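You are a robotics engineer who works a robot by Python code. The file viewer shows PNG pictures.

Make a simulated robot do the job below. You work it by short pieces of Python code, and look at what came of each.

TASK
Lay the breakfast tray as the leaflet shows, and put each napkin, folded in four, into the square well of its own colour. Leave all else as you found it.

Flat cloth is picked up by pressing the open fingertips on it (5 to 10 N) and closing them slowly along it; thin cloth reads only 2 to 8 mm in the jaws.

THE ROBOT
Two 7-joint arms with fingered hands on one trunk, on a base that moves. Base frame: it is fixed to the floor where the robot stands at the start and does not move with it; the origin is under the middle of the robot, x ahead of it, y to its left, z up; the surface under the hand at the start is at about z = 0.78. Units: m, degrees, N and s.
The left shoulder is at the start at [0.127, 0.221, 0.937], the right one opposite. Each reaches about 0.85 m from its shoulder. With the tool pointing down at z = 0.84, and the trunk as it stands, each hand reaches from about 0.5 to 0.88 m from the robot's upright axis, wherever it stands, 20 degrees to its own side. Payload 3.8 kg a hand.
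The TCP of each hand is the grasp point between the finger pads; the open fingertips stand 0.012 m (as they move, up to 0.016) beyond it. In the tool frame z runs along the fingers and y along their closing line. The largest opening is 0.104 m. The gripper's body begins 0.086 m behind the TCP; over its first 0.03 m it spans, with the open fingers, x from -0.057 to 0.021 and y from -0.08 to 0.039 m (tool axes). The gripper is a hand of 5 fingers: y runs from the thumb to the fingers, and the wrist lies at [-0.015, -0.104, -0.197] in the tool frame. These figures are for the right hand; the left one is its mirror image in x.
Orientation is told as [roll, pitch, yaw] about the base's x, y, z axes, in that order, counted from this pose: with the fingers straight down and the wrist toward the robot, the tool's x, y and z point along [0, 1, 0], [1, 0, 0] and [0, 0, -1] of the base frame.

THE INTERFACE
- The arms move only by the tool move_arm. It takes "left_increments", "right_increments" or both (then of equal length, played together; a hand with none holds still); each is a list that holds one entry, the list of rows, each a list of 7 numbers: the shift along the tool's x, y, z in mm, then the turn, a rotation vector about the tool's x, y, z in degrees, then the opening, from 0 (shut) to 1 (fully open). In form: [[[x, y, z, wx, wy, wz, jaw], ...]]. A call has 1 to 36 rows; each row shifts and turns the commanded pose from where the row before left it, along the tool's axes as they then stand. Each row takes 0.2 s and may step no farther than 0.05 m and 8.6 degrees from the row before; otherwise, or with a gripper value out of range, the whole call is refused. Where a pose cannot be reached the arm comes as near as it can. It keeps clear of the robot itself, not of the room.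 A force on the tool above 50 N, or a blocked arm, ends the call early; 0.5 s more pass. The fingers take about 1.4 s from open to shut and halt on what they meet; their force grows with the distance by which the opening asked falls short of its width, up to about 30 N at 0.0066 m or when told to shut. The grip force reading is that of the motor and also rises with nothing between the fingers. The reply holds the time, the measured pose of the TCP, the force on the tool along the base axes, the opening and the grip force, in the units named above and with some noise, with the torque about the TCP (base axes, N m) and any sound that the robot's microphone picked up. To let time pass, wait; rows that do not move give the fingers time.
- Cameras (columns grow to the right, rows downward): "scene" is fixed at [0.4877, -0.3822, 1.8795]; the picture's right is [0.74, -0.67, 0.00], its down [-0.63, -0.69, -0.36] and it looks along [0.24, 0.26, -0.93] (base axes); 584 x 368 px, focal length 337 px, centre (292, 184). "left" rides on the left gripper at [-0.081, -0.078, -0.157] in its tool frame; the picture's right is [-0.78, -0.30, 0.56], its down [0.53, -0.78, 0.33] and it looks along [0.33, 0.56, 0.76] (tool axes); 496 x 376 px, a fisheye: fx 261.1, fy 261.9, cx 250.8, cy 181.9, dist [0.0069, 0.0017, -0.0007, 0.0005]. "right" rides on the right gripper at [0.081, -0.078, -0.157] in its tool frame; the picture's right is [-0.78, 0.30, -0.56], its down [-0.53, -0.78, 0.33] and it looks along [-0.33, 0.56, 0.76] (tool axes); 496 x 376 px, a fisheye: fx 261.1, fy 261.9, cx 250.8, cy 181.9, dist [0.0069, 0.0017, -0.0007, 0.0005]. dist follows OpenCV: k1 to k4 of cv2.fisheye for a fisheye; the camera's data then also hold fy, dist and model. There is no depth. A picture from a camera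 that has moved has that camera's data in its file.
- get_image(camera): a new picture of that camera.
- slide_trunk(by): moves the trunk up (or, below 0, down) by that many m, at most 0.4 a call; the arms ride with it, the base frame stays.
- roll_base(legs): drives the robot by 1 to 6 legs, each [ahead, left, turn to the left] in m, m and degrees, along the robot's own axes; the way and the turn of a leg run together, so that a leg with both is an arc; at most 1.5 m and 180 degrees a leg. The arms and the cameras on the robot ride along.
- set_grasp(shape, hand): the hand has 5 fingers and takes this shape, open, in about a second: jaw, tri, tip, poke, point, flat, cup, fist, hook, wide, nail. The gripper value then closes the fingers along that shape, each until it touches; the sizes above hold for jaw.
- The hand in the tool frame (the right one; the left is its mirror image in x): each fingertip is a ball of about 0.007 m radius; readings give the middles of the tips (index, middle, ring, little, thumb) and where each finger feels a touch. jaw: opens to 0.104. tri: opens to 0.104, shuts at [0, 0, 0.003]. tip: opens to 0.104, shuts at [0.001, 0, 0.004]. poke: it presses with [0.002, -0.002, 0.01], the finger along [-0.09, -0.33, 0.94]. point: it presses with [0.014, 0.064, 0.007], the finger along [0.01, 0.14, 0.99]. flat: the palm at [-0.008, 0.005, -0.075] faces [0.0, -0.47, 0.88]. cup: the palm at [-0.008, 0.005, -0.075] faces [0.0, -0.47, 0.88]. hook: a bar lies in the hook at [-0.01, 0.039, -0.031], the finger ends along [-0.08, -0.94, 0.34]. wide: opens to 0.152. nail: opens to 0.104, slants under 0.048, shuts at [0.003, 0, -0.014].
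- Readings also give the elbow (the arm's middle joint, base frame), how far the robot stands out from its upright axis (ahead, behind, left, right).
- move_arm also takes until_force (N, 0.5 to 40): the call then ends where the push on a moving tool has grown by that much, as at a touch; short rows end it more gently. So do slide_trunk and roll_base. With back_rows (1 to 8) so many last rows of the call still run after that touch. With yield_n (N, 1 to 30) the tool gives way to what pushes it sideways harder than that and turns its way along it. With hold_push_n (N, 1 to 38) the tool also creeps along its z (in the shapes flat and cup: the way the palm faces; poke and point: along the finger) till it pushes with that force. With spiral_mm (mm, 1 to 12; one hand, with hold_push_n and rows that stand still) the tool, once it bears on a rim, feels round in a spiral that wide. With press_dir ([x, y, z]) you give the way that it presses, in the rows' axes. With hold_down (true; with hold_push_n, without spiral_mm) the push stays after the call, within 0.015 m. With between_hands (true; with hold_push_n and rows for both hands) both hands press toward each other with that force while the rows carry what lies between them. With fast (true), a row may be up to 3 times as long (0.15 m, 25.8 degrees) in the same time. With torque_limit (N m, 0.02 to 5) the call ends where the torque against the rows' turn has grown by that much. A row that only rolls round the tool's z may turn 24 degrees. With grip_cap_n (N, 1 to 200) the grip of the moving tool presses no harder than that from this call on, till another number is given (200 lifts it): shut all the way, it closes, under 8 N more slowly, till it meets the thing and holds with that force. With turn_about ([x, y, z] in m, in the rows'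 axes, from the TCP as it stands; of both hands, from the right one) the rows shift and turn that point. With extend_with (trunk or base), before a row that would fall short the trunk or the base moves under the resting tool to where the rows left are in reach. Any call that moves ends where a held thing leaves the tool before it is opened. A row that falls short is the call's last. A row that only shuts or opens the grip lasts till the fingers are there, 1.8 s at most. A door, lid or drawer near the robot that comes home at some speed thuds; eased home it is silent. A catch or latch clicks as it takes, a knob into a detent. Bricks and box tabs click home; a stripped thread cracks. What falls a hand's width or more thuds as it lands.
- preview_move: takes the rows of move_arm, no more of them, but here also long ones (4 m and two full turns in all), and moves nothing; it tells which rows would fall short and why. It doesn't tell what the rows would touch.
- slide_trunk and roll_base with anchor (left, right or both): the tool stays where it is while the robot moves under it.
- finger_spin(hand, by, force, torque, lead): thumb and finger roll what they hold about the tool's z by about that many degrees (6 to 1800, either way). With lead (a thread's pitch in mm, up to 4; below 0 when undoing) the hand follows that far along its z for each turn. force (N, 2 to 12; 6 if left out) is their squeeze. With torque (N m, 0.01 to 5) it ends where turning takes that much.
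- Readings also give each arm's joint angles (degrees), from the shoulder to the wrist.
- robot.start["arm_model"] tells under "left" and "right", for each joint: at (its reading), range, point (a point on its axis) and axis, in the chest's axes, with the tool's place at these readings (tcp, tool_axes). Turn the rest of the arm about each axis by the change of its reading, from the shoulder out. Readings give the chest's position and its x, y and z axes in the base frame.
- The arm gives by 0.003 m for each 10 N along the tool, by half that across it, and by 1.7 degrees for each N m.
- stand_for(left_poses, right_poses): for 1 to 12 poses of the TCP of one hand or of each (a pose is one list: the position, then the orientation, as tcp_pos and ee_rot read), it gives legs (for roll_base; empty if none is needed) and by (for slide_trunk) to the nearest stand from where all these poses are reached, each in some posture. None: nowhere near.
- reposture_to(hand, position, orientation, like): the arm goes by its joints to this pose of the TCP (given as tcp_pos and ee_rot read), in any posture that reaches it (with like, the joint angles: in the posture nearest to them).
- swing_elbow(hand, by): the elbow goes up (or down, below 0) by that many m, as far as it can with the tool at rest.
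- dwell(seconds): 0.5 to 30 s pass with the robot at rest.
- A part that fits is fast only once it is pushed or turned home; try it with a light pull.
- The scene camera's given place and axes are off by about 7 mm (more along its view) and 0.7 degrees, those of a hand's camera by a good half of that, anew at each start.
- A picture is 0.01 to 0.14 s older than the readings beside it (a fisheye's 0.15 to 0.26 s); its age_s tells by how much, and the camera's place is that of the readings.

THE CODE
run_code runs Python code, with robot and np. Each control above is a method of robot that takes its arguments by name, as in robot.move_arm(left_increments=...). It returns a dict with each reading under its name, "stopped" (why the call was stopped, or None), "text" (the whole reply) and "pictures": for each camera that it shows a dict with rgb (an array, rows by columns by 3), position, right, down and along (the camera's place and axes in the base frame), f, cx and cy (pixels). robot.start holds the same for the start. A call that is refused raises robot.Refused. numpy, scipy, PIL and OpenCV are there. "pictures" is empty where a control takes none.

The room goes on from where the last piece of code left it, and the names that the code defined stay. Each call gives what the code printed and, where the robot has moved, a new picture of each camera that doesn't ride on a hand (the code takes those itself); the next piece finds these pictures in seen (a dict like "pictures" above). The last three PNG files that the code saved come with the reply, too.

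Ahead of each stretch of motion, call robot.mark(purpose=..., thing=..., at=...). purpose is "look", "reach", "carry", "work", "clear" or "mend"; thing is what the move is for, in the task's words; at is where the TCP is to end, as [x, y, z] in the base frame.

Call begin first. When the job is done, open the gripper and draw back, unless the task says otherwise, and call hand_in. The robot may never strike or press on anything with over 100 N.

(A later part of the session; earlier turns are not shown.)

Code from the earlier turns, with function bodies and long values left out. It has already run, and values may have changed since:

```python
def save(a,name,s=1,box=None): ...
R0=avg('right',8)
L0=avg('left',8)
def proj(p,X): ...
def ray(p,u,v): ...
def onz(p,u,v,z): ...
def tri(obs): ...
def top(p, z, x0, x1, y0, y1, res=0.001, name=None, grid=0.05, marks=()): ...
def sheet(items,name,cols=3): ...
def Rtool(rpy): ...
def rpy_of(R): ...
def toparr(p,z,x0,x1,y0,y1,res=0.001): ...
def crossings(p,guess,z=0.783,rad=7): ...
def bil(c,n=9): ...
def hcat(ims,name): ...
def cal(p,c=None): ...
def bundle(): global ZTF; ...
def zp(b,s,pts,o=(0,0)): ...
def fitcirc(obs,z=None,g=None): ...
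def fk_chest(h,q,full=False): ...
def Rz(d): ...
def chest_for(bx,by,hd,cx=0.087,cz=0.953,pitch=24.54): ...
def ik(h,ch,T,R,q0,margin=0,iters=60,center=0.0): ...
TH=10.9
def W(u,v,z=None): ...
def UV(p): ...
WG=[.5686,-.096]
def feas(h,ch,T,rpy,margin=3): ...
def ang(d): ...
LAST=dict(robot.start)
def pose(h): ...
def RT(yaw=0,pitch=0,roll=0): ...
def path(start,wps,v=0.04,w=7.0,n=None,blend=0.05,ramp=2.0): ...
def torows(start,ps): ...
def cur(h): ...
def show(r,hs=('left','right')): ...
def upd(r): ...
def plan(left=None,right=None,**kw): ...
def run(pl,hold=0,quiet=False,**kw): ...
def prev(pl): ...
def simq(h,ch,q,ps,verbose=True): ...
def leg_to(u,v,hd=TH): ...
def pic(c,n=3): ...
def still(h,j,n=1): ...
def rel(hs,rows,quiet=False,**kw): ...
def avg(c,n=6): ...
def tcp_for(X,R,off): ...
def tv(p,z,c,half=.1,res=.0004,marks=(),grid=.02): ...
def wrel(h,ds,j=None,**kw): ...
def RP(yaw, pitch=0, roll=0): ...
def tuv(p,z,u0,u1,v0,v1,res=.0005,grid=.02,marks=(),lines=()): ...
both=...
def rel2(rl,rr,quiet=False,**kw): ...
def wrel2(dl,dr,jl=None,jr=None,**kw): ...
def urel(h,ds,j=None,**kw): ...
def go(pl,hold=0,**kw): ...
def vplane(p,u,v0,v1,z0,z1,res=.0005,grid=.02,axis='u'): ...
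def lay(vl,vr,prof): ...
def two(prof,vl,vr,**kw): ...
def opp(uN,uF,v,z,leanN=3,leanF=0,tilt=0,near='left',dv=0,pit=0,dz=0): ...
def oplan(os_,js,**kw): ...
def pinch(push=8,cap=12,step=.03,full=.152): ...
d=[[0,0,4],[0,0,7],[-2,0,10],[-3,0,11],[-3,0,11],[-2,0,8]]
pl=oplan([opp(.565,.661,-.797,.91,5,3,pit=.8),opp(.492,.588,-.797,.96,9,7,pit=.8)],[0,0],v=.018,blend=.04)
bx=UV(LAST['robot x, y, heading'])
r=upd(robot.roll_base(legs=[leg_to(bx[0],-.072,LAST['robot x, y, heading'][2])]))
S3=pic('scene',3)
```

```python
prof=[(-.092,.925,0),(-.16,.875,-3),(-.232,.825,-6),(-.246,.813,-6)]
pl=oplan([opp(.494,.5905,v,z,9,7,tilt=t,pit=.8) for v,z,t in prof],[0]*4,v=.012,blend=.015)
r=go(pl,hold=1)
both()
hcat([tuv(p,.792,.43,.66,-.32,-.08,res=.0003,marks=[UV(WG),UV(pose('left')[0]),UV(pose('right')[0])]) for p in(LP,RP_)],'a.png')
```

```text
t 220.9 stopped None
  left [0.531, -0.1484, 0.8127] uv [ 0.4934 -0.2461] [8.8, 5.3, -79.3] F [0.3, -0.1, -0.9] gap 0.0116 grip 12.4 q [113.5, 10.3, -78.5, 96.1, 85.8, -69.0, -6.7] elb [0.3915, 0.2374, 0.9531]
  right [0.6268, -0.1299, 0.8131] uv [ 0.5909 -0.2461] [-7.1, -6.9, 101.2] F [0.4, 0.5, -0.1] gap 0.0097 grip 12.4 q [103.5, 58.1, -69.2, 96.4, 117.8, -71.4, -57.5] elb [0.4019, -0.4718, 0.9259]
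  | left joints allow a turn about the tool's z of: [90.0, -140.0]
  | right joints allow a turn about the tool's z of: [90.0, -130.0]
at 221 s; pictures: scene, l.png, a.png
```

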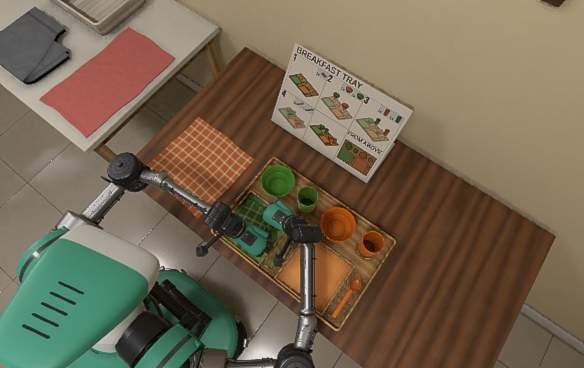

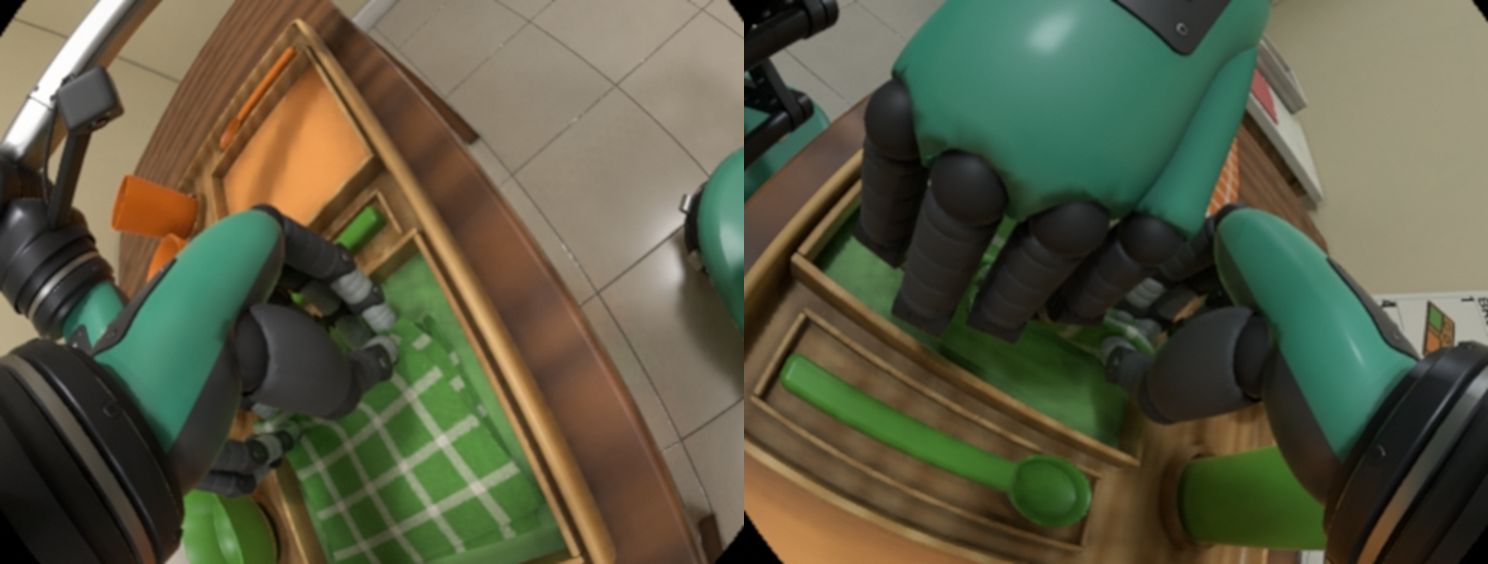

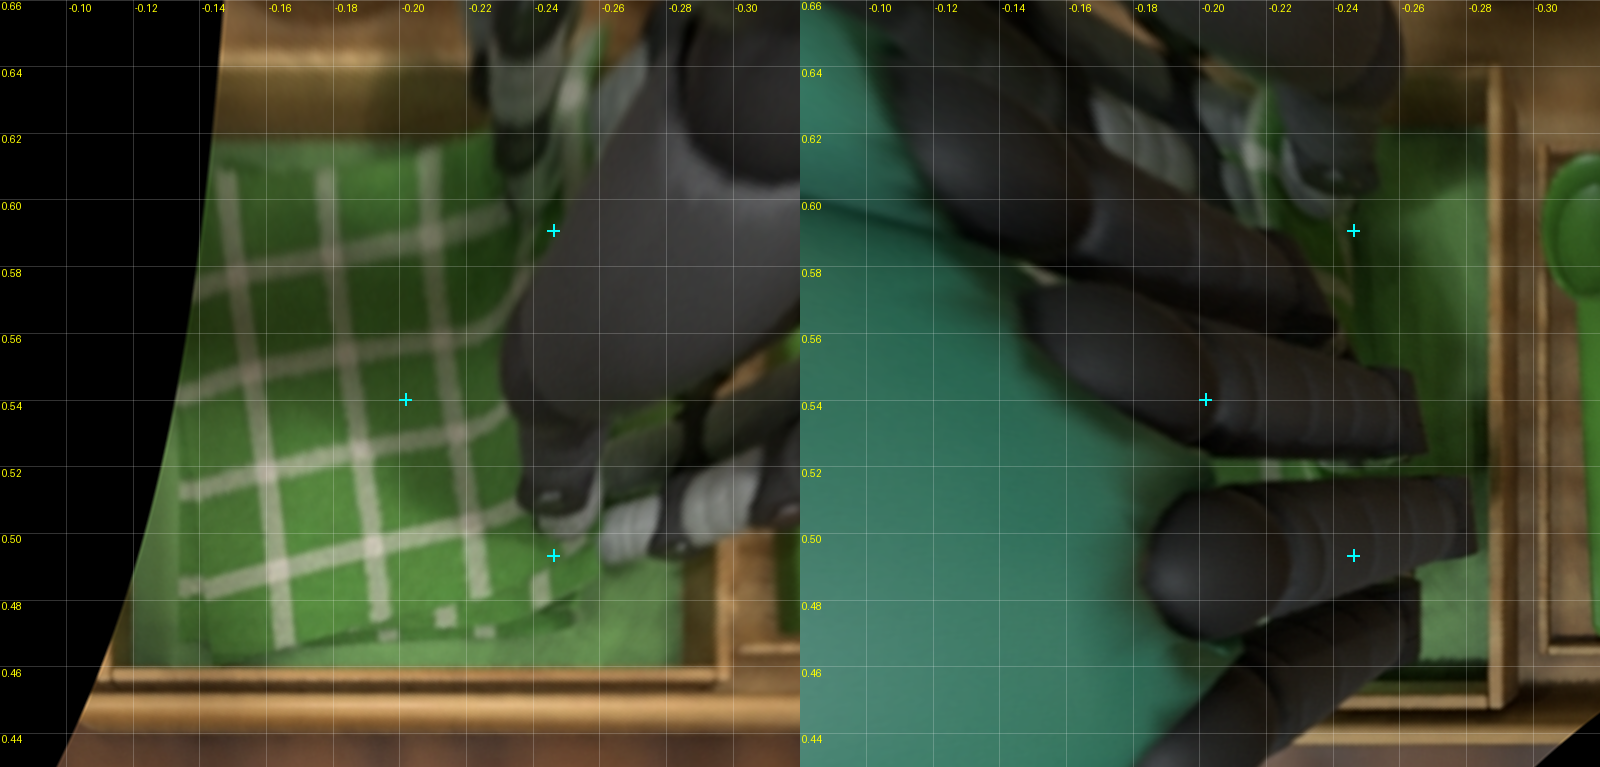

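```python
robot.mark(purpose='clear',thing='green napkin',at=list(W(.494,-.27,.88)))
Rl=pose('left')[1];Rr=pose('right')[1]
steps=[([0,-1,-4],0),([0,-1,0],.09),([0,-2,1],.135),([0,-3,3],.18),([0,-4,3],.21),([0,-7,3],.22),([0,-7,5],.22),([0,-4,12],.22),([0,0,20],.22),([0,0,20],.22),([0,0,14],.22)]
r=rel2([[*(Rl.T@Rz(TH)@np.array(d,float)),0,0,0,j] for d,j in steps],[[*(Rr.T@Rz(TH)@np.array(d,float)),0,0,0,j] for d,j in steps])
both()
S3=pic('scene',3)
hcat([tuv(p,.792,.43,.66,-.32,-.08,res=.0003,marks=[UV(WG)]) for p in(LP,S3)],'a.png')
```

```text
t 223.7 stopped None
  left [0.5369, -0.1775, 0.89] uv [ 0.4936 -0.2758] [8.8, 5.2, -79.3] F [0.0, -0.4, 0.1] gap 0.0324 grip 0.1 q [119.9, 2.3, -72.7, 85.6, 90.5, -75.5, -8.0] elb [0.3913, 0.1977, 0.9895]
  right [0.6314, -0.1573, 0.8925] uv [ 0.5903 -0.2739] [-7.0, -6.8, 101.1] F [0.4, 0.3, -0.3] gap 0.0334 grip 0.0 q [109.3, 57.4, -63.8, 90.9, 120.7, -82.1, -55.6] elb [0.4057, -0.4703, 0.948]
  | left joints allow a turn about the tool's z of: [60.0, -120.0]
  | right joints allow a turn about the tool's z of: [90.0, -110.0]
at 224 s; pictures: scene, l.png, a.png
```

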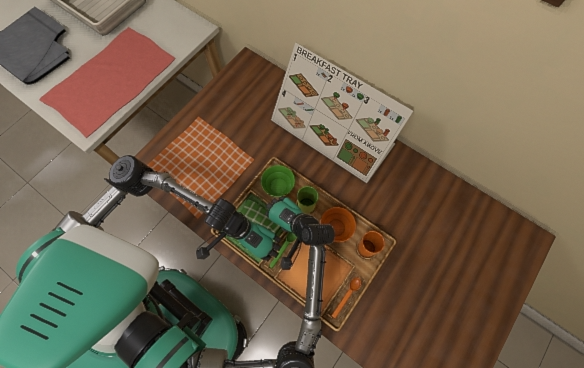

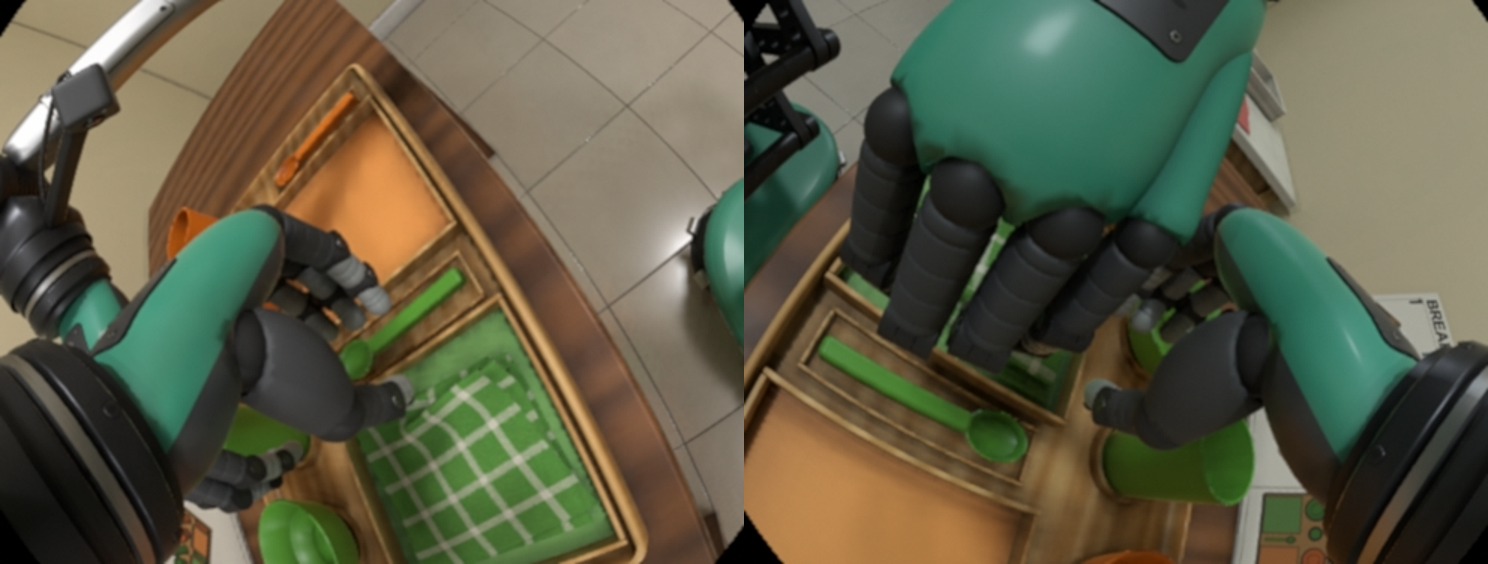

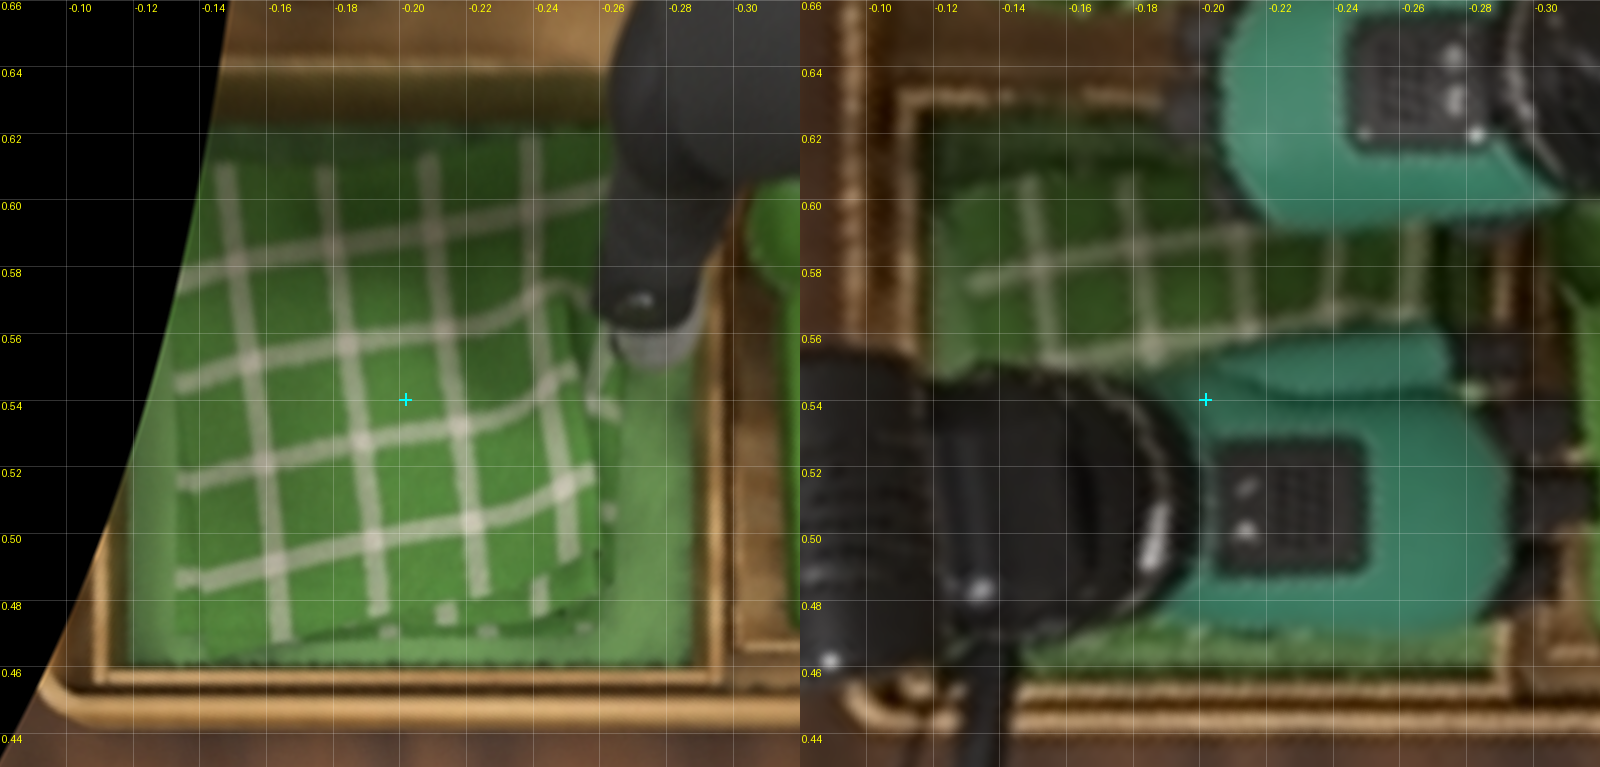

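```python
hcat([tuv(p,.781,.42,.78,-.08,.28) for p in(L0,R0)],'a.png')
ch=chest_for(*LAST['robot x, y, heading'])
def side(u,z,p=0,c=.104,d=.111,psi=-2.5,roll=3):
    e=Rz(psi)@[0,1,0]
    return {'left':(W(u+d*e[0],c+d*e[1],z),RP(psi,p,roll)),'right':(W(u-d*e[0],c-d*e[1],z),RP(psi,p,-roll))}
seq=[side(.595,.87),side(.595,.793),side(.53,.935),side(.68,.80,-15),side(.71,.86,-15),opp(.575,.675,.104,.86,near='right'),opp(.575,.675,.104,.793,near='right'),opp(.492,.588,.08,.96,9,7,near='right')]
for h in('left','right'):
    q=np.array(LAST[h+'_joint angles']); s=cur(h)
    for o in seq:
        ps=path(s,[(*o[h],None)]); q=simq(h,ch,q,ps); s=ps[-1]
```

```text
left err 0.1 q [114.  75. -67. 113.  79. -79.  36.] min [114.   3. -71.  87.  79. -79.  -6.] max [122.  75. -67. 119.  91. -77.  36.] elbow zmin 0.947
left err 0.2 q [106.  79. -72. 117.  73. -68.  39.] min [106.  76. -72. 113.  73. -77.  36.] max [113.  79. -68. 117.  79. -68.  39.] elbow zmin 0.934
left err 0.2 q [121.  80. -60. 119.  88. -89.  38.] min [107.  80. -71. 118.  74. -89.  38.] max [121.  81. -60. 120.  88. -69.  39.] elbow zmin 0.936
left err 0.2 q [112.  53. -72.  80.  79. -84.  25.] min [112.  53. -72.  80.  79. -89.  25.] max [120.  79. -61. 118.  87. -84.  38.] elbow zmin 0.935
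left err 0.2 q [119.  44. -71.  65.  79. -89.  19.] min [112.  44. -72.  65.  79. -89.  19.] max [119.  52. -71.  79.  79. -84.  24.] elbow zmin 0.938
left err 0.1 q [112.  36. -60.  60. 107. -97. -61.] min [112.  36. -71.  60.  80. -97. -61.] max [119.  46. -60.  69. 107. -86.  17.] elbow zmin 0.939
left err 0.1 q [104.  38. -61.  64. 106. -91. -63.] min [104.  36. -61.  60. 106. -96. -63.] max [111.  38. -60.  64. 107. -91. -61.] elbow zmin 0.907
left err 0.1 q [116.  46. -54.  86. 112. -96. -43.] min [105.  39. -61.  66. 107. -96. -62.] max [116.  46. -54.  86. 112. -91. -43.] elbow zmin 0.909
right err 0.1 q [130.  14. -85.  95.  69. -91.  84.] min [111.  14. -85.  92.  69. -91. -52.] max [130.  58. -63. 111. 120. -66.  84.] elbow zmin 0.94
right err 0.2 q [124.  15. -91. 100.  62. -86.  89.] min [124.  14. -91.  96.  62. -90.  84.] max [129.  15. -85. 100.  68. -86.  89.] elbow zmin 0.983
right err 0.1 q [ 136.   14.  -78.  101.   77. -100.   88.] min [ 124.   14.  -90.  100.   63. -100.   88.] max [136.  15. -78. 102.  77. -87.  89.] elbow zmin 0.987
right err 0.1 q [121.   3. -86.  61.  76. -84.  62.] min [121.   3. -86.  61.  75. -99.  62.] max [135.  14. -78. 100.  77. -84.  87.] elbow zmin 0.973
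right err 0.1 q [127.  -6. -83.  41.  79. -87.  50.] min [122.  -6. -85.  41.  76. -87.  50.] max [127.   2. -83.  59.  79. -85.  61.] elbow zmin 0.976
right err 0.1 q [116.  -0. -70.  67.  95. -74. -24.] min [116.  -5. -83.  43.  79. -86. -24.] max [127.   4. -70.  69.  95. -73.  50.] elbow zmin 0.954
right err 0.1 q [109.   2. -74.  71.  92. -68. -25.] min [109.  -0. -74.  68.  92. -73. -25.] max [115.   2. -70.  71.  95. -68. -24.] elbow zmin 0.919
right err 0.1 q [125.   7. -64.  87.  96. -79.  -9.] min [110.   2. -73.  73.  92. -79. -24.] max [125.   7. -64.  87.  96. -69.  -9.] elbow zmin 0.923
at 224 s; pictures: a.png
```

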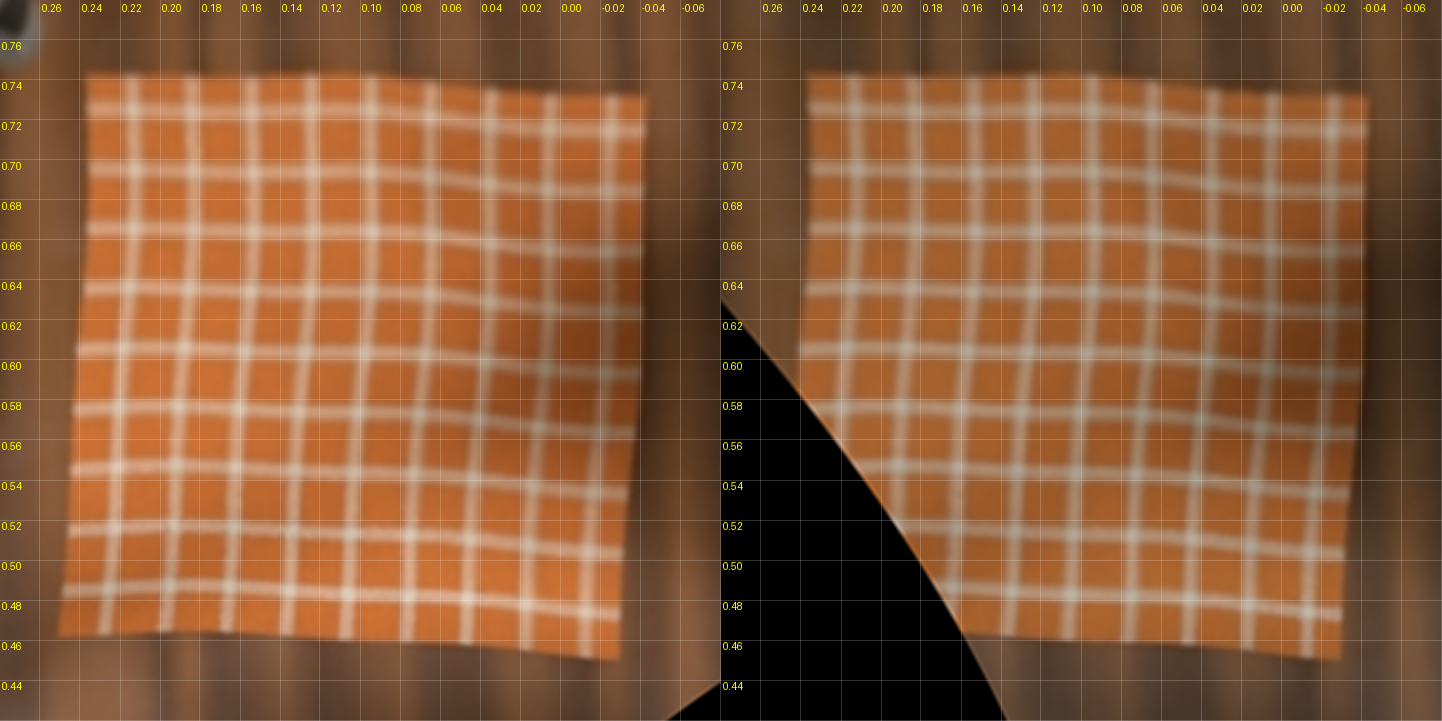

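```python
def side(u,z,p=0,c=.1015,d=.1115,psi=-3,roll=2.5):
    e=Rz(psi)@[0,1,0]
    return {'left':(W(u+d*e[0],c+d*e[1],z),RP(psi,p,roll)),'right':(W(u-d*e[0],c-d*e[1],z),RP(psi,p,-roll))}
robot.mark(purpose='reach',thing='orange napkin',at=list(W(.603,.213,.793)))
a=side(.5975,.85,.8);b=side(.5975,.799,.8)
pl=plan(left=[(W(.49,-.08,.91),RP(-80),.3),(W(.57,.17,.90),RP(-25),.33),(*a['left'],.33),(*b['left'],.33)],right=[(W(.59,-.20,.92),RP(80),.3),(W(.59,-.05,.90),RP(20),.33),(*a['right'],.33),(*b['right'],.33)],v=.036,blend=.04)
def hand_pts(h,p,R):
    s=1 if h=='right' else -1
    L=[((0,0,-.005),.03),((-.02,.035,-.03),.03),((-.035,.03,-.06),.025),((0,.03,-.07),.025),((0,-.04,-.04),.022),((-.015,0,-.10),.04),((-.005,-.055,-.1),.03),((-.015,-.06,-.15),.04),((-.015,-.104,-.2),.045),((.081,-.085,-.168),.025),((.04,-.095,-.18),.012),((-.015,-.13,-.245),.05)]
    return [(p+R@np.array([s*c[0],c[1],c[2]]),r) for c,r in L]
def clear(pl):
    return [round(min(np.linalg.norm(x-y)-r1-r2 for x,r1 in hand_pts('left',*a[:2]) for y,r2 in hand_pts('right',*b[:2])),3) for a,b in zip(pl['left'],pl['right'])]
print(clear(pl))
if min(clear(pl))>.01:
    r=go(pl,hold=1)
    both()
    hcat([tuv(p,.781,.42,.78,-.08,.28,marks=[UV(pose('left')[0]),UV(pose('right')[0])]) for p in(LP,RP_)],'a.png')
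    S4=pic('scene',5); tuv(S4,.792,.43,.66,-.32,-.08,res=.0003,marks=[UV(WG)]).save('b.png')
```

```text
[np.float64(0.02), np.float64(0.02), np.float64(0.017), np.float64(0.018), np.float64(0.018), np.float64(0.021), np.float64(0.026), np.float64(0.033), np.float64(0.044), np.float64(0.059), np.float64(0.073), np.float64(0.088), np.float64(0.085), np.float64(0.076), np.float64(0.064), np.float64(0.05), np.float64(0.035), np.float64(0.026), np.float64(0.026), np.float64(0.026)]
t 228.4 stopped None
  left [0.5509, 0.3246, 0.7965] uv [0.6023 0.2146] [-2.7, -0.7, 8.0] F [0.4, -0.2, 0.6] gap 0.0487 grip 0.0 q [100.4, 79.0, -65.8, 116.7, 72.2, -68.4, 37.9] elb [0.14, 0.4513, 0.932]
  right [0.5858, 0.1024, 0.7968] uv [ 0.5946 -0.0102] [2.5, -0.8, 7.7] F [0.0, -0.1, 0.4] gap 0.0496 grip 0.0 q [127.4, 14.0, -94.3, 98.6, 64.6, -83.6, 90.6] elb [0.4791, -0.2647, 1.0036]
  | left joints allow a turn about the tool's z of: [180.0, -150.0]
  | right joints allow a turn about the tool's z of: [90.0, -160.0]
at 228 s; pictures: scene, l.png, a.png, b.png
```

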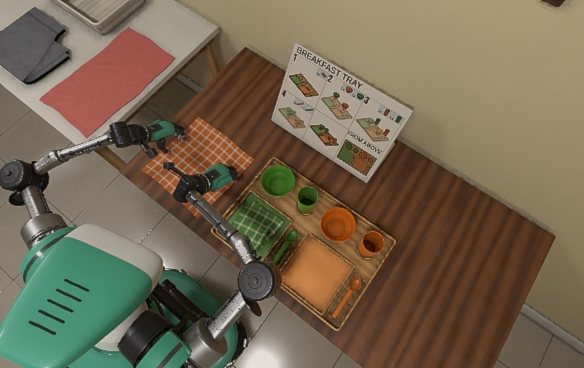

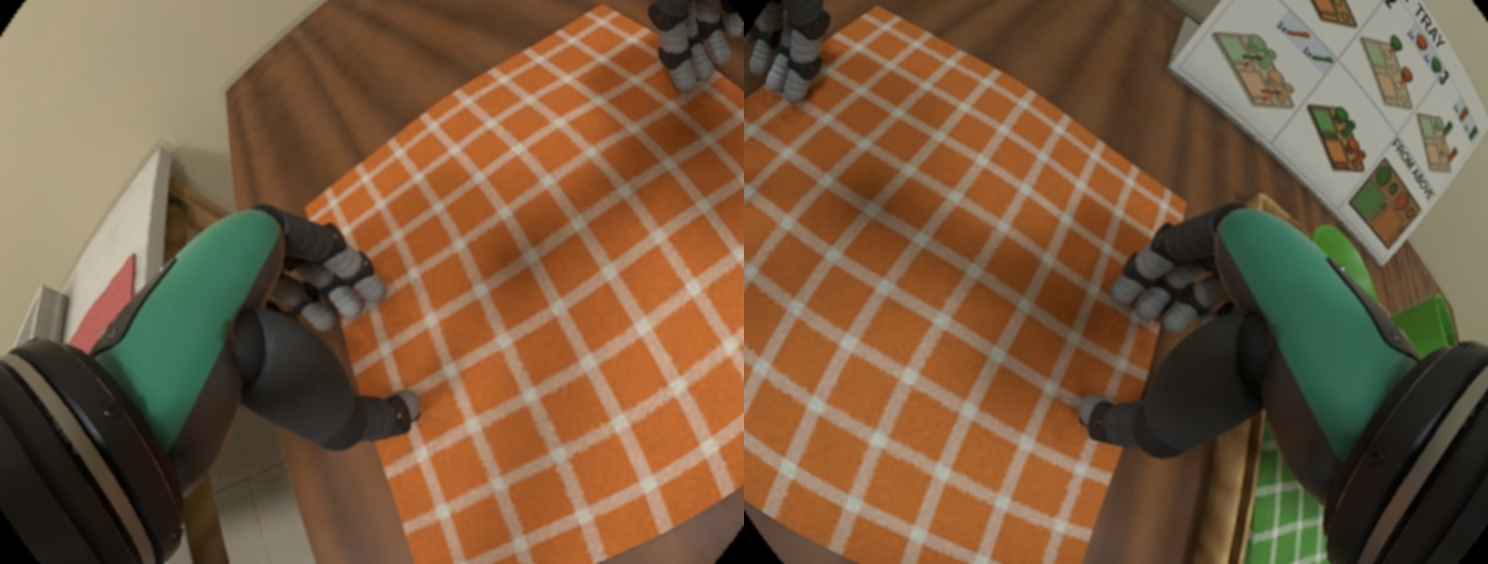

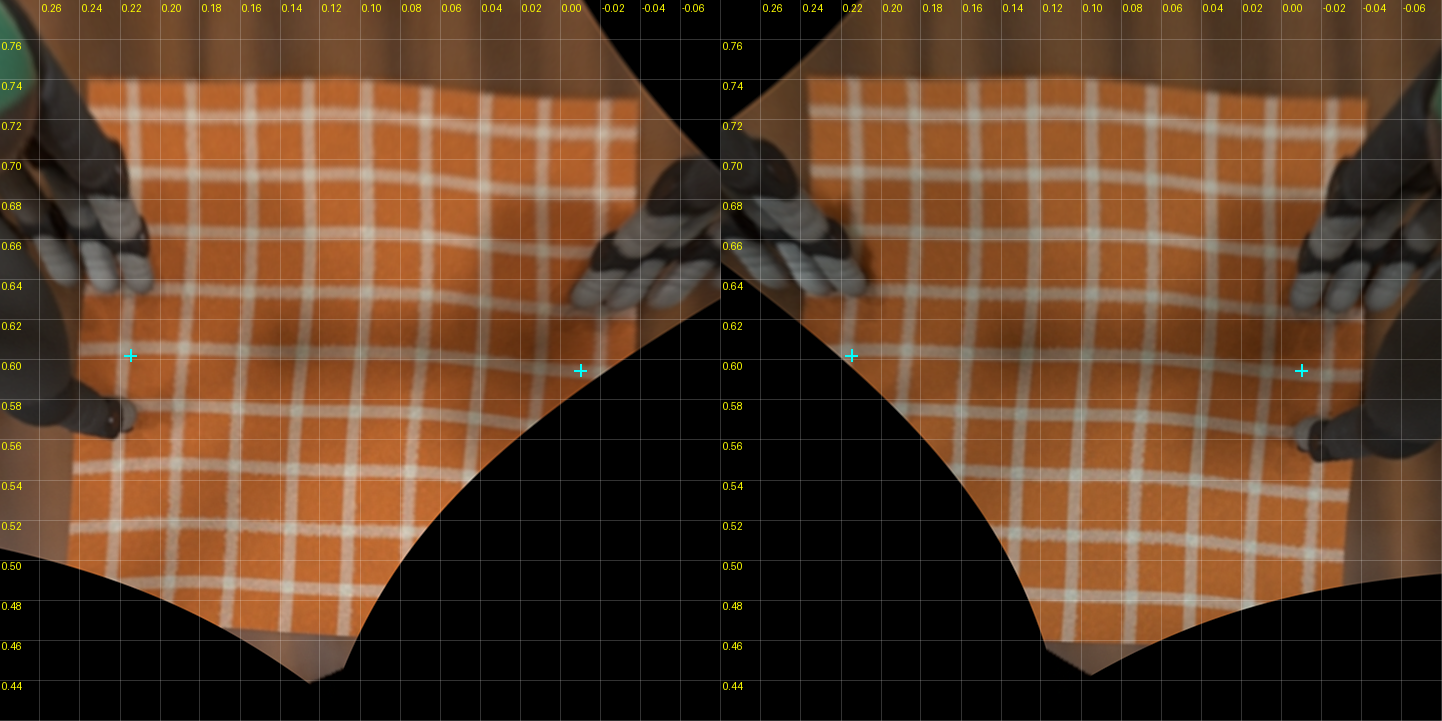

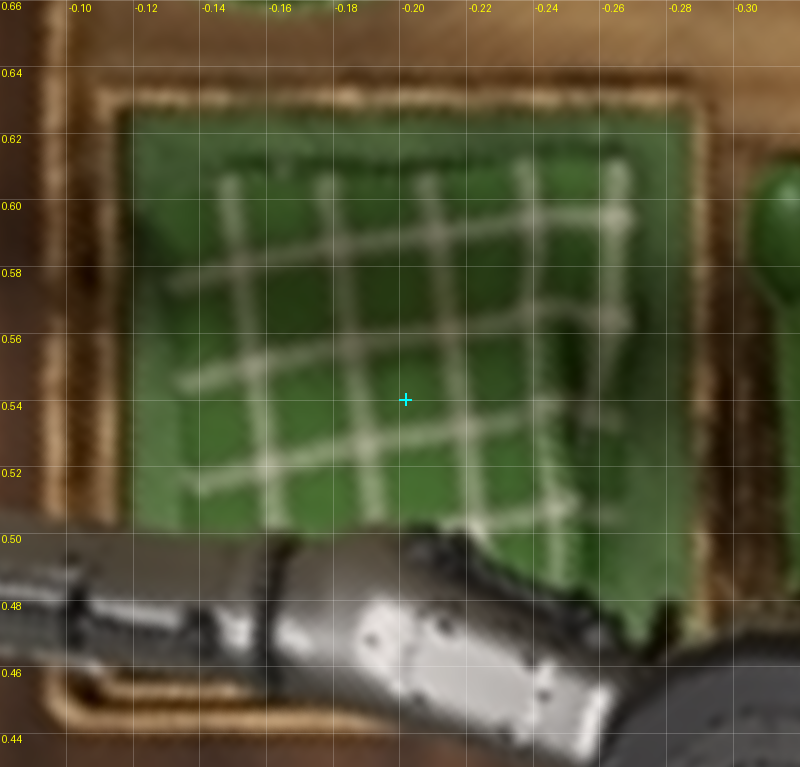

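```python
robot.mark(purpose='work',thing='orange napkin',at=list(W(.603,.213,.793)))
r=urel('right',[[-1.6,0,0],[-1.6,0,0]],quiet=True)
r=pinch()
if not r['stopped']:
    d=[[0,0,4],[0,0,7],[0,0,10],[-1,0,11],[-2,0,11],[-2,0,8]]
    r=wrel2(d,d); print(r['left_fingertips'],r['right_fingertips'])
both()
```

```text
t 230.3 stopped None
  left [0.5518, 0.3233, 0.7912] uv [0.603  0.2131] [-2.6, -1.0, 7.8] F [1.0, 0.1, 11.1] gap 0.0495 grip 0.1 q [99.4, 78.9, -66.1, 116.7, 71.3, -67.3, 38.1] elb [0.138, 0.4542, 0.9301]
  right [0.5818, 0.102, 0.7928] uv [ 0.5906 -0.0099] [2.6, -0.7, 7.7] F [1.0, -0.8, 10.0] gap 0.0497 grip 0.0 q [126.6, 14.1, -94.5, 99.1, 64.0, -83.5, 91.1] elb [0.4742, -0.2643, 1.001]
  | left_touch: [-, -, -, -, [-0.0025, -0.036, 0.0121]]
  | left joints allow a turn about the tool's z of: [190.0, -150.0]
  | right joints allow a turn about the tool's z of: [100.0, -160.0]
t 231.6 stopped stopped in row 2 (left hand): the held thing left the tool; the commanded pose is now the measured one
  left [0.5524, 0.3236, 0.7923] uv [0.6036 0.2133] [-2.7, -1.2, 8.0] F [1.5, 0.9, 2.4] gap 0.04 grip 0.1 q [99.5, 79.0, -65.9, 116.9, 71.2, -67.3, 38.3] elb [0.1395, 0.4546, 0.9316]
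  right [0.5831, 0.1031, 0.7916] uv [ 0.5921 -0.009 ] [2.4, -1.2, 7.5] F [0.4, 0.9, 1.6] gap 0.0286 grip 5.2 q [126.8, 14.1, -94.7, 99.4, 63.4, -83.6, 91.5] elb [0.4742, -0.2643, 1.001]
  | left joints allow a turn about the tool's z of: [190.0, -150.0]
  | right joints allow a turn about the tool's z of: [100.0, -160.0]
  | stopped in row 2 (left hand): the held thing left the tool; the commanded pose is now the measured one
[[-0.0064, 0.0283, 0.0043], [0.0108, 0.0273, 0.0042], [0.0285, 0.0277, 0.0003], [0.0424, 0.0293, -0.0117], [0.0002, -0.0277, 0.0033]] [[0.0055, 0.019, 0.0029], [-0.0107, 0.0217, 0.0027], [-0.0279, 0.0181, -0.0003], [-0.0429, 0.0207, -0.0118], [0.0, -0.0163, 0.002]]
t 236.3 stopped None
  left [0.5543, 0.3235, 0.7904] uv [0.6055 0.2128] [-2.6, -1.7, 8.0] F [1.6, 0.7, 7.5] gap 0.014 grip 12.0 q [98.8, 79.1, -65.9, 117.0, 70.5, -66.3, 38.5] elb [0.1409, 0.4517, 0.9264]
  right [0.5835, 0.1031, 0.7896] uv [ 0.5925 -0.0091] [2.7, -1.5, 7.7] F [0.4, 0.0, 8.4] gap 0.009 grip 11.8 q [126.3, 14.0, -94.7, 99.2, 62.7, -83.4, 91.6] elb [0.4819, -0.2655, 0.9975]
  | left joints allow a turn about the tool's z of: [190.0, -150.0]
  | right joints allow a turn about the tool's z of: [100.0, -160.0]
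[[-0.0062, 0.0108, 0.0019], [0.011, 0.0111, 0.0017], [0.0278, 0.0096, 0.0003], [0.0427, 0.0109, -0.0115], [-0.0013, -0.0022, -0.001]] [[0.0048, 0.0097, 0.0029], [-0.0104, 0.0087, 0.0017], [-0.0281, 0.0065, -0.0001], [-0.0414, 0.0094, -0.0121], [0.0001, -0.0025, -0.0002]]
t 238.1 stopped None
  left [0.5484, 0.323, 0.8364] uv [0.5996 0.2135] [-2.6, -1.2, 7.9] F [0.2, -0.1, 0.0] gap 0.0078 grip 12.0 q [102.7, 78.0, -61.6, 116.2, 75.2, -73.8, 36.8] elb [0.1409, 0.4518, 0.9366]
  right [0.5793, 0.1034, 0.8369] uv [ 0.5884 -0.008 ] [2.5, -1.1, 7.6] F [-0.1, 0.1, 0.0] gap 0.0063 grip 11.6 q [129.3, 14.1, -90.0, 98.2, 67.1, -87.5, 88.3] elb [0.4748, -0.2651, 1.0153]
  | left joints allow a turn about the tool's z of: [180.0, -160.0]
  | right joints allow a turn about the tool's z of: [90.0, -160.0]
[[-0.0053, 0.0101, 0.0041], [0.0105, 0.0086, 0.0022], [0.0275, 0.0061, -0.0001], [0.0419, 0.0083, -0.0122], [-0.0007, -0.0007, -0.0003]] [[0.006, 0.0096, 0.0022], [-0.0109, 0.0091, 0.003], [-0.0286, 0.005, 0.0002], [-0.0422, 0.0079, -0.0127], [0.0001, -0.0025, -0.0002]]
at 238 s; pictures: scene, l.png
```

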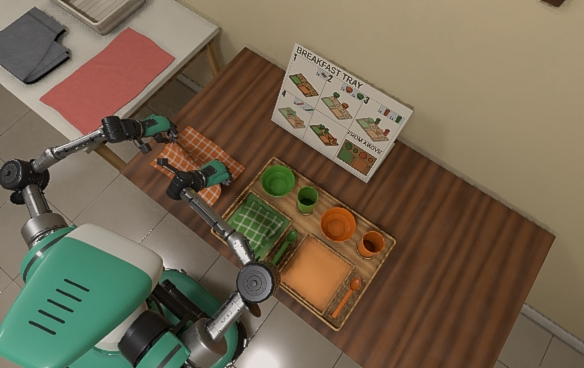

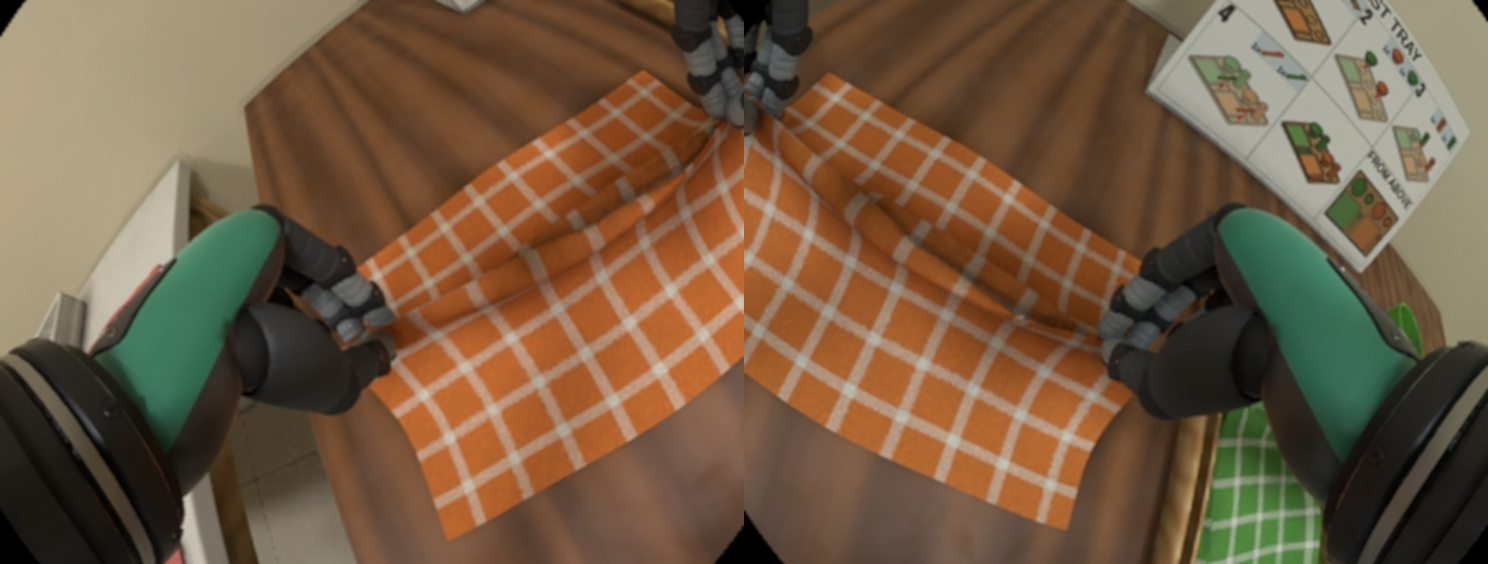

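```python
pl=oplan([side(.575,.89,0,d=.112,psi=-2,roll=3),side(.515,.935,0,d=.112,psi=0,roll=3)],[0,0],v=.016)
r=go(pl,hold=2)
both()
```

```text
t 241.0 stopped None
  left [0.4644, 0.3064, 0.9348] uv [0.514  0.2131] [-3.2, 0.2, 11.1] F [-0.2, 0.3, -0.9] gap 0.0074 grip 12.0 q [111.7, 82.8, -50.8, 123.5, 87.9, -91.2, 41.6] elb [0.1136, 0.4513, 0.9566]
  right [0.5095, 0.086, 0.9332] uv [ 0.5166 -0.0119] [3.0, -0.1, 10.7] F [-1.3, -0.5, 0.1] gap 0.0063 grip 12.3 q [138.1, 15.7, -79.8, 104.0, 79.3, -96.8, 87.8] elb [0.4564, -0.2766, 1.0641]
  | left joints allow a turn about the tool's z of: [120.0, -70.0]
  | right joints allow a turn about the tool's z of: [80.0, -170.0]
at 242 s; pictures: scene, l.png
```

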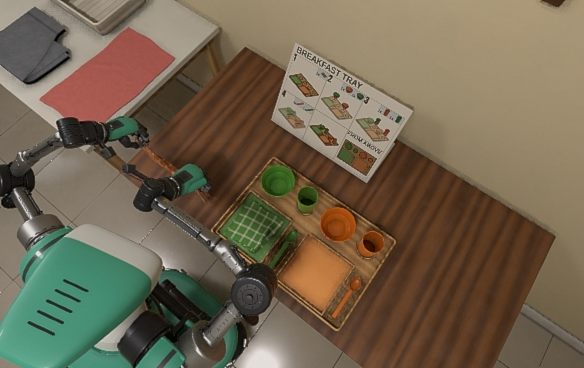

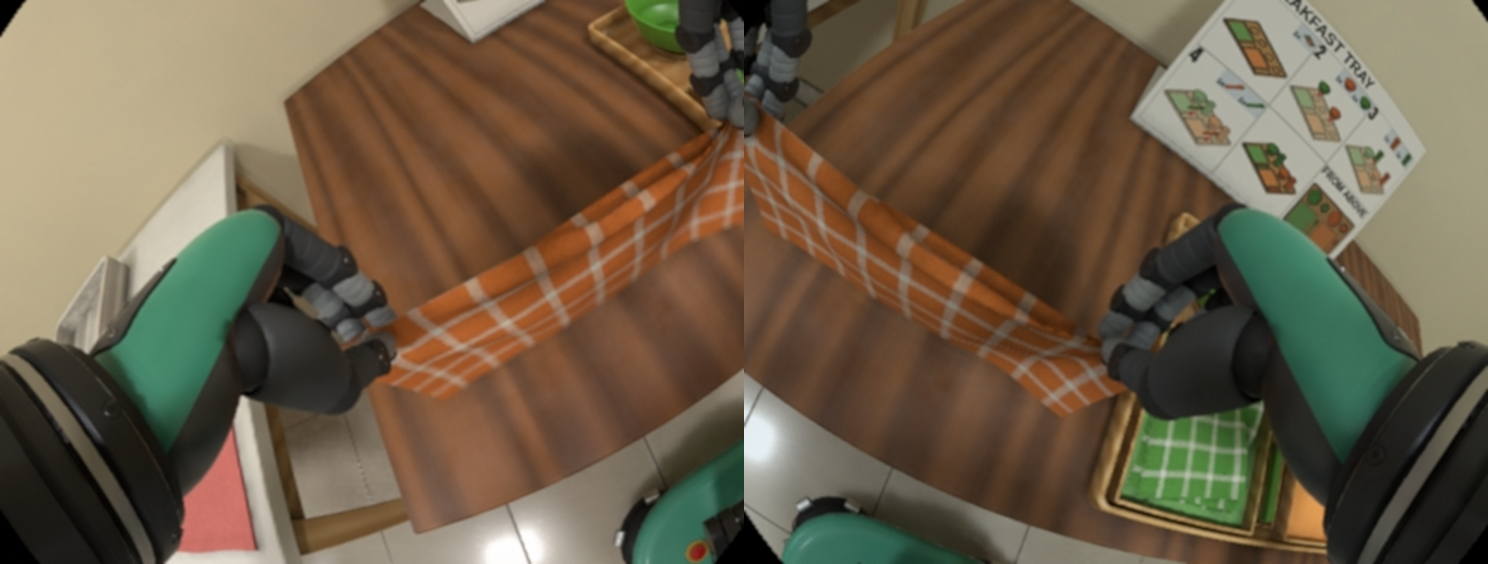

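```python
pl=oplan([side(u,z,p,d=.112,psi=0,roll=3) for u,z,p in[(.512,.912,0),(.575,.870,-6),(.66,.812,-15),(.675,.799,-15)]],[0]*4,v=.013,blend=.015)
r=go(pl,hold=1)
both()
hcat([tuv(p,.783,.50,.74,-.07,.27,res=.00045,marks=[UV(pose('left')[0]),UV(pose('right')[0])]) for p in(LP,RP_)],'a.png')
```

```text
t 246.0 stopped None
  left [0.6235, 0.3368, 0.7998] uv [0.6759 0.2128] [-2.9, 14.9, 10.8] F [-1.1, -0.3, 0.0] gap 0.0073 grip 12.5 q [105.2, 54.1, -64.9, 83.3, 74.5, -86.2, 27.7] elb [0.2615, 0.4133, 0.926]
  right [0.663, 0.1184, 0.7996] uv [ 0.6734 -0.0091] [2.8, 15.0, 11.2] F [0.1, -0.3, 0.3] gap 0.0012 grip 12.2 q [121.2, 3.3, -87.2, 61.2, 77.4, -82.3, 59.0] elb [0.4688, -0.2089, 0.977]
  | left joints allow a turn about the tool's z of: [80.0, -110.0]
  | right joints allow a turn about the tool's z of: [40.0, -80.0]
at 248 s; pictures: scene, l.png, a.png
```

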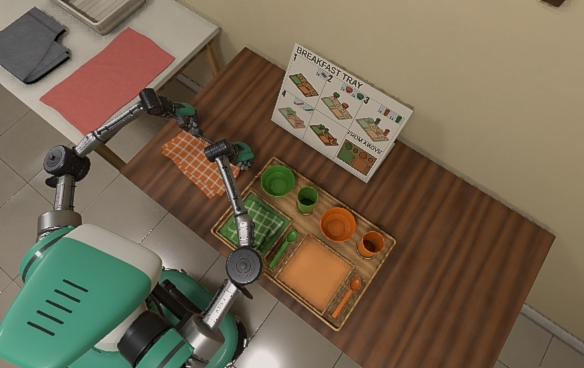

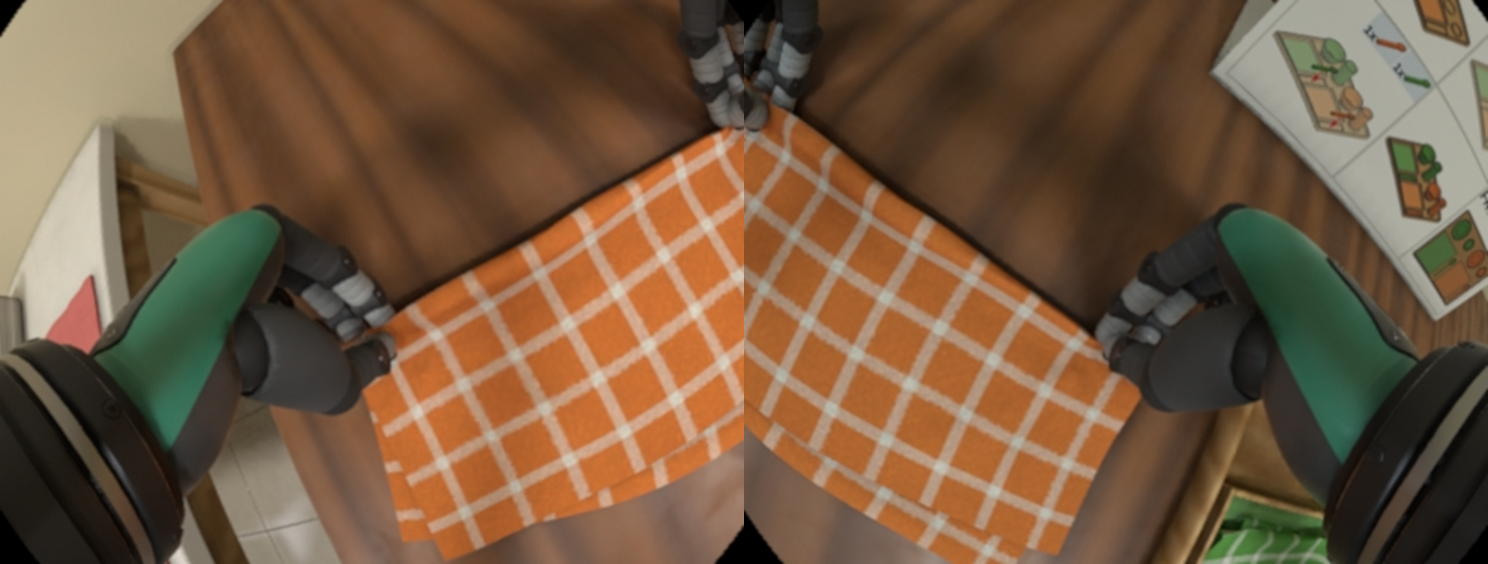

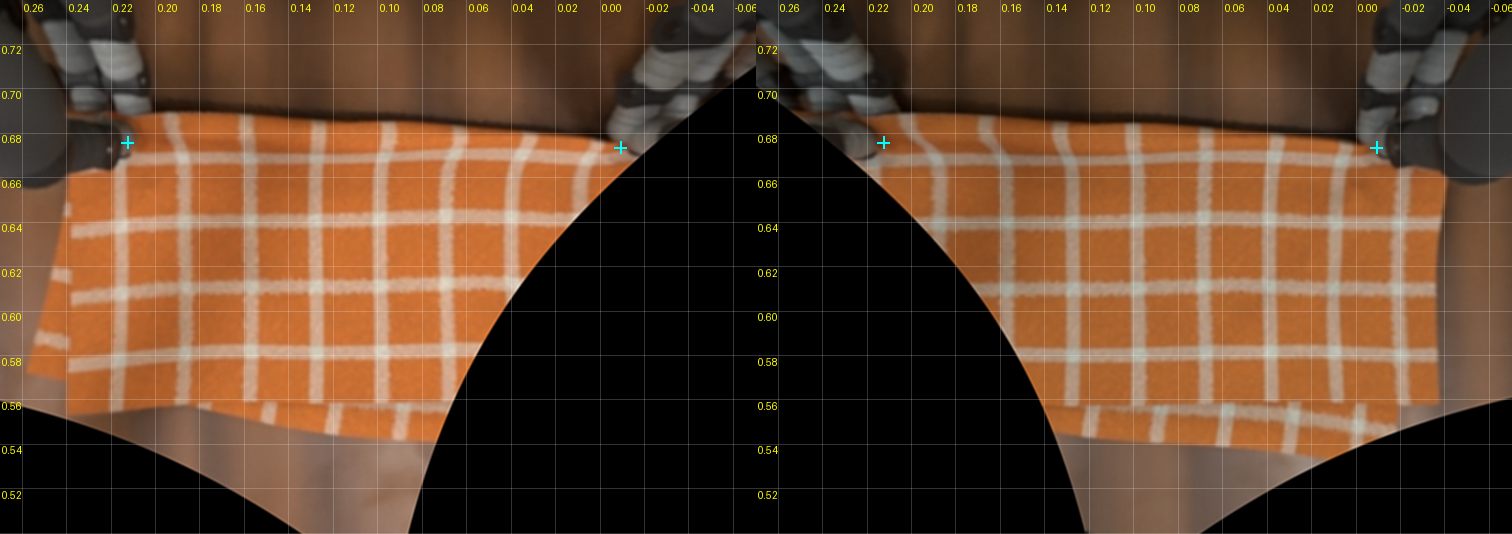

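```python
robot.mark(purpose='clear',thing='orange napkin',at=list(W(.705,.213,.855)))
Rl=pose('left')[1];Rr=pose('right')[1]
steps=[([1,0,0],.05),([3,0,1],.11),([4,0,1],.17),([5,0,2],.22),([7,0,3],.24),([8,0,6],.24),([3,0,12],.24),([0,0,18],.24),([-4,0,14],.24)]
r=rel2([[*(Rl.T@Rz(TH)@np.array(d,float)),0,0,0,j] for d,j in steps],[[*(Rr.T@Rz(TH)@np.array(d,float)),0,0,0,j] for d,j in steps])
both()
S5=pic('scene',4)
hcat([tuv(p,.783,.50,.74,-.07,.27,res=.00045) for p in(LP,RP_)],'a.png')
tuv(S5,.783,.50,.74,-.07,.29,res=.00045).save('b.png')
```

```text
t 251.0 stopped None
  left [0.6489, 0.3439, 0.8548] uv [0.7022 0.215 ] [-2.9, 14.9, 10.8] F [0.0, -0.3, -0.8] gap 0.0365 grip 0.2 q [114.0, 46.7, -66.2, 70.6, 75.4, -90.9, 22.6] elb [0.2882, 0.387, 0.9503]
  right [0.6906, 0.1217, 0.8562] uv [ 0.7012 -0.0111] [2.8, 15.0, 11.2] F [0.5, 0.1, -1.5] gap 0.0354 grip 0.1 q [126.5, -3.7, -85.1, 44.7, 81.1, -85.0, 49.2] elb [0.4615, -0.1715, 1.0037]
  | left joints allow a turn about the tool's z of: [60.0, -90.0]
  | right joints allow a turn about the tool's z of: [20.0, -60.0]
at 251 s; pictures: scene, l.png, a.png, b.png
```

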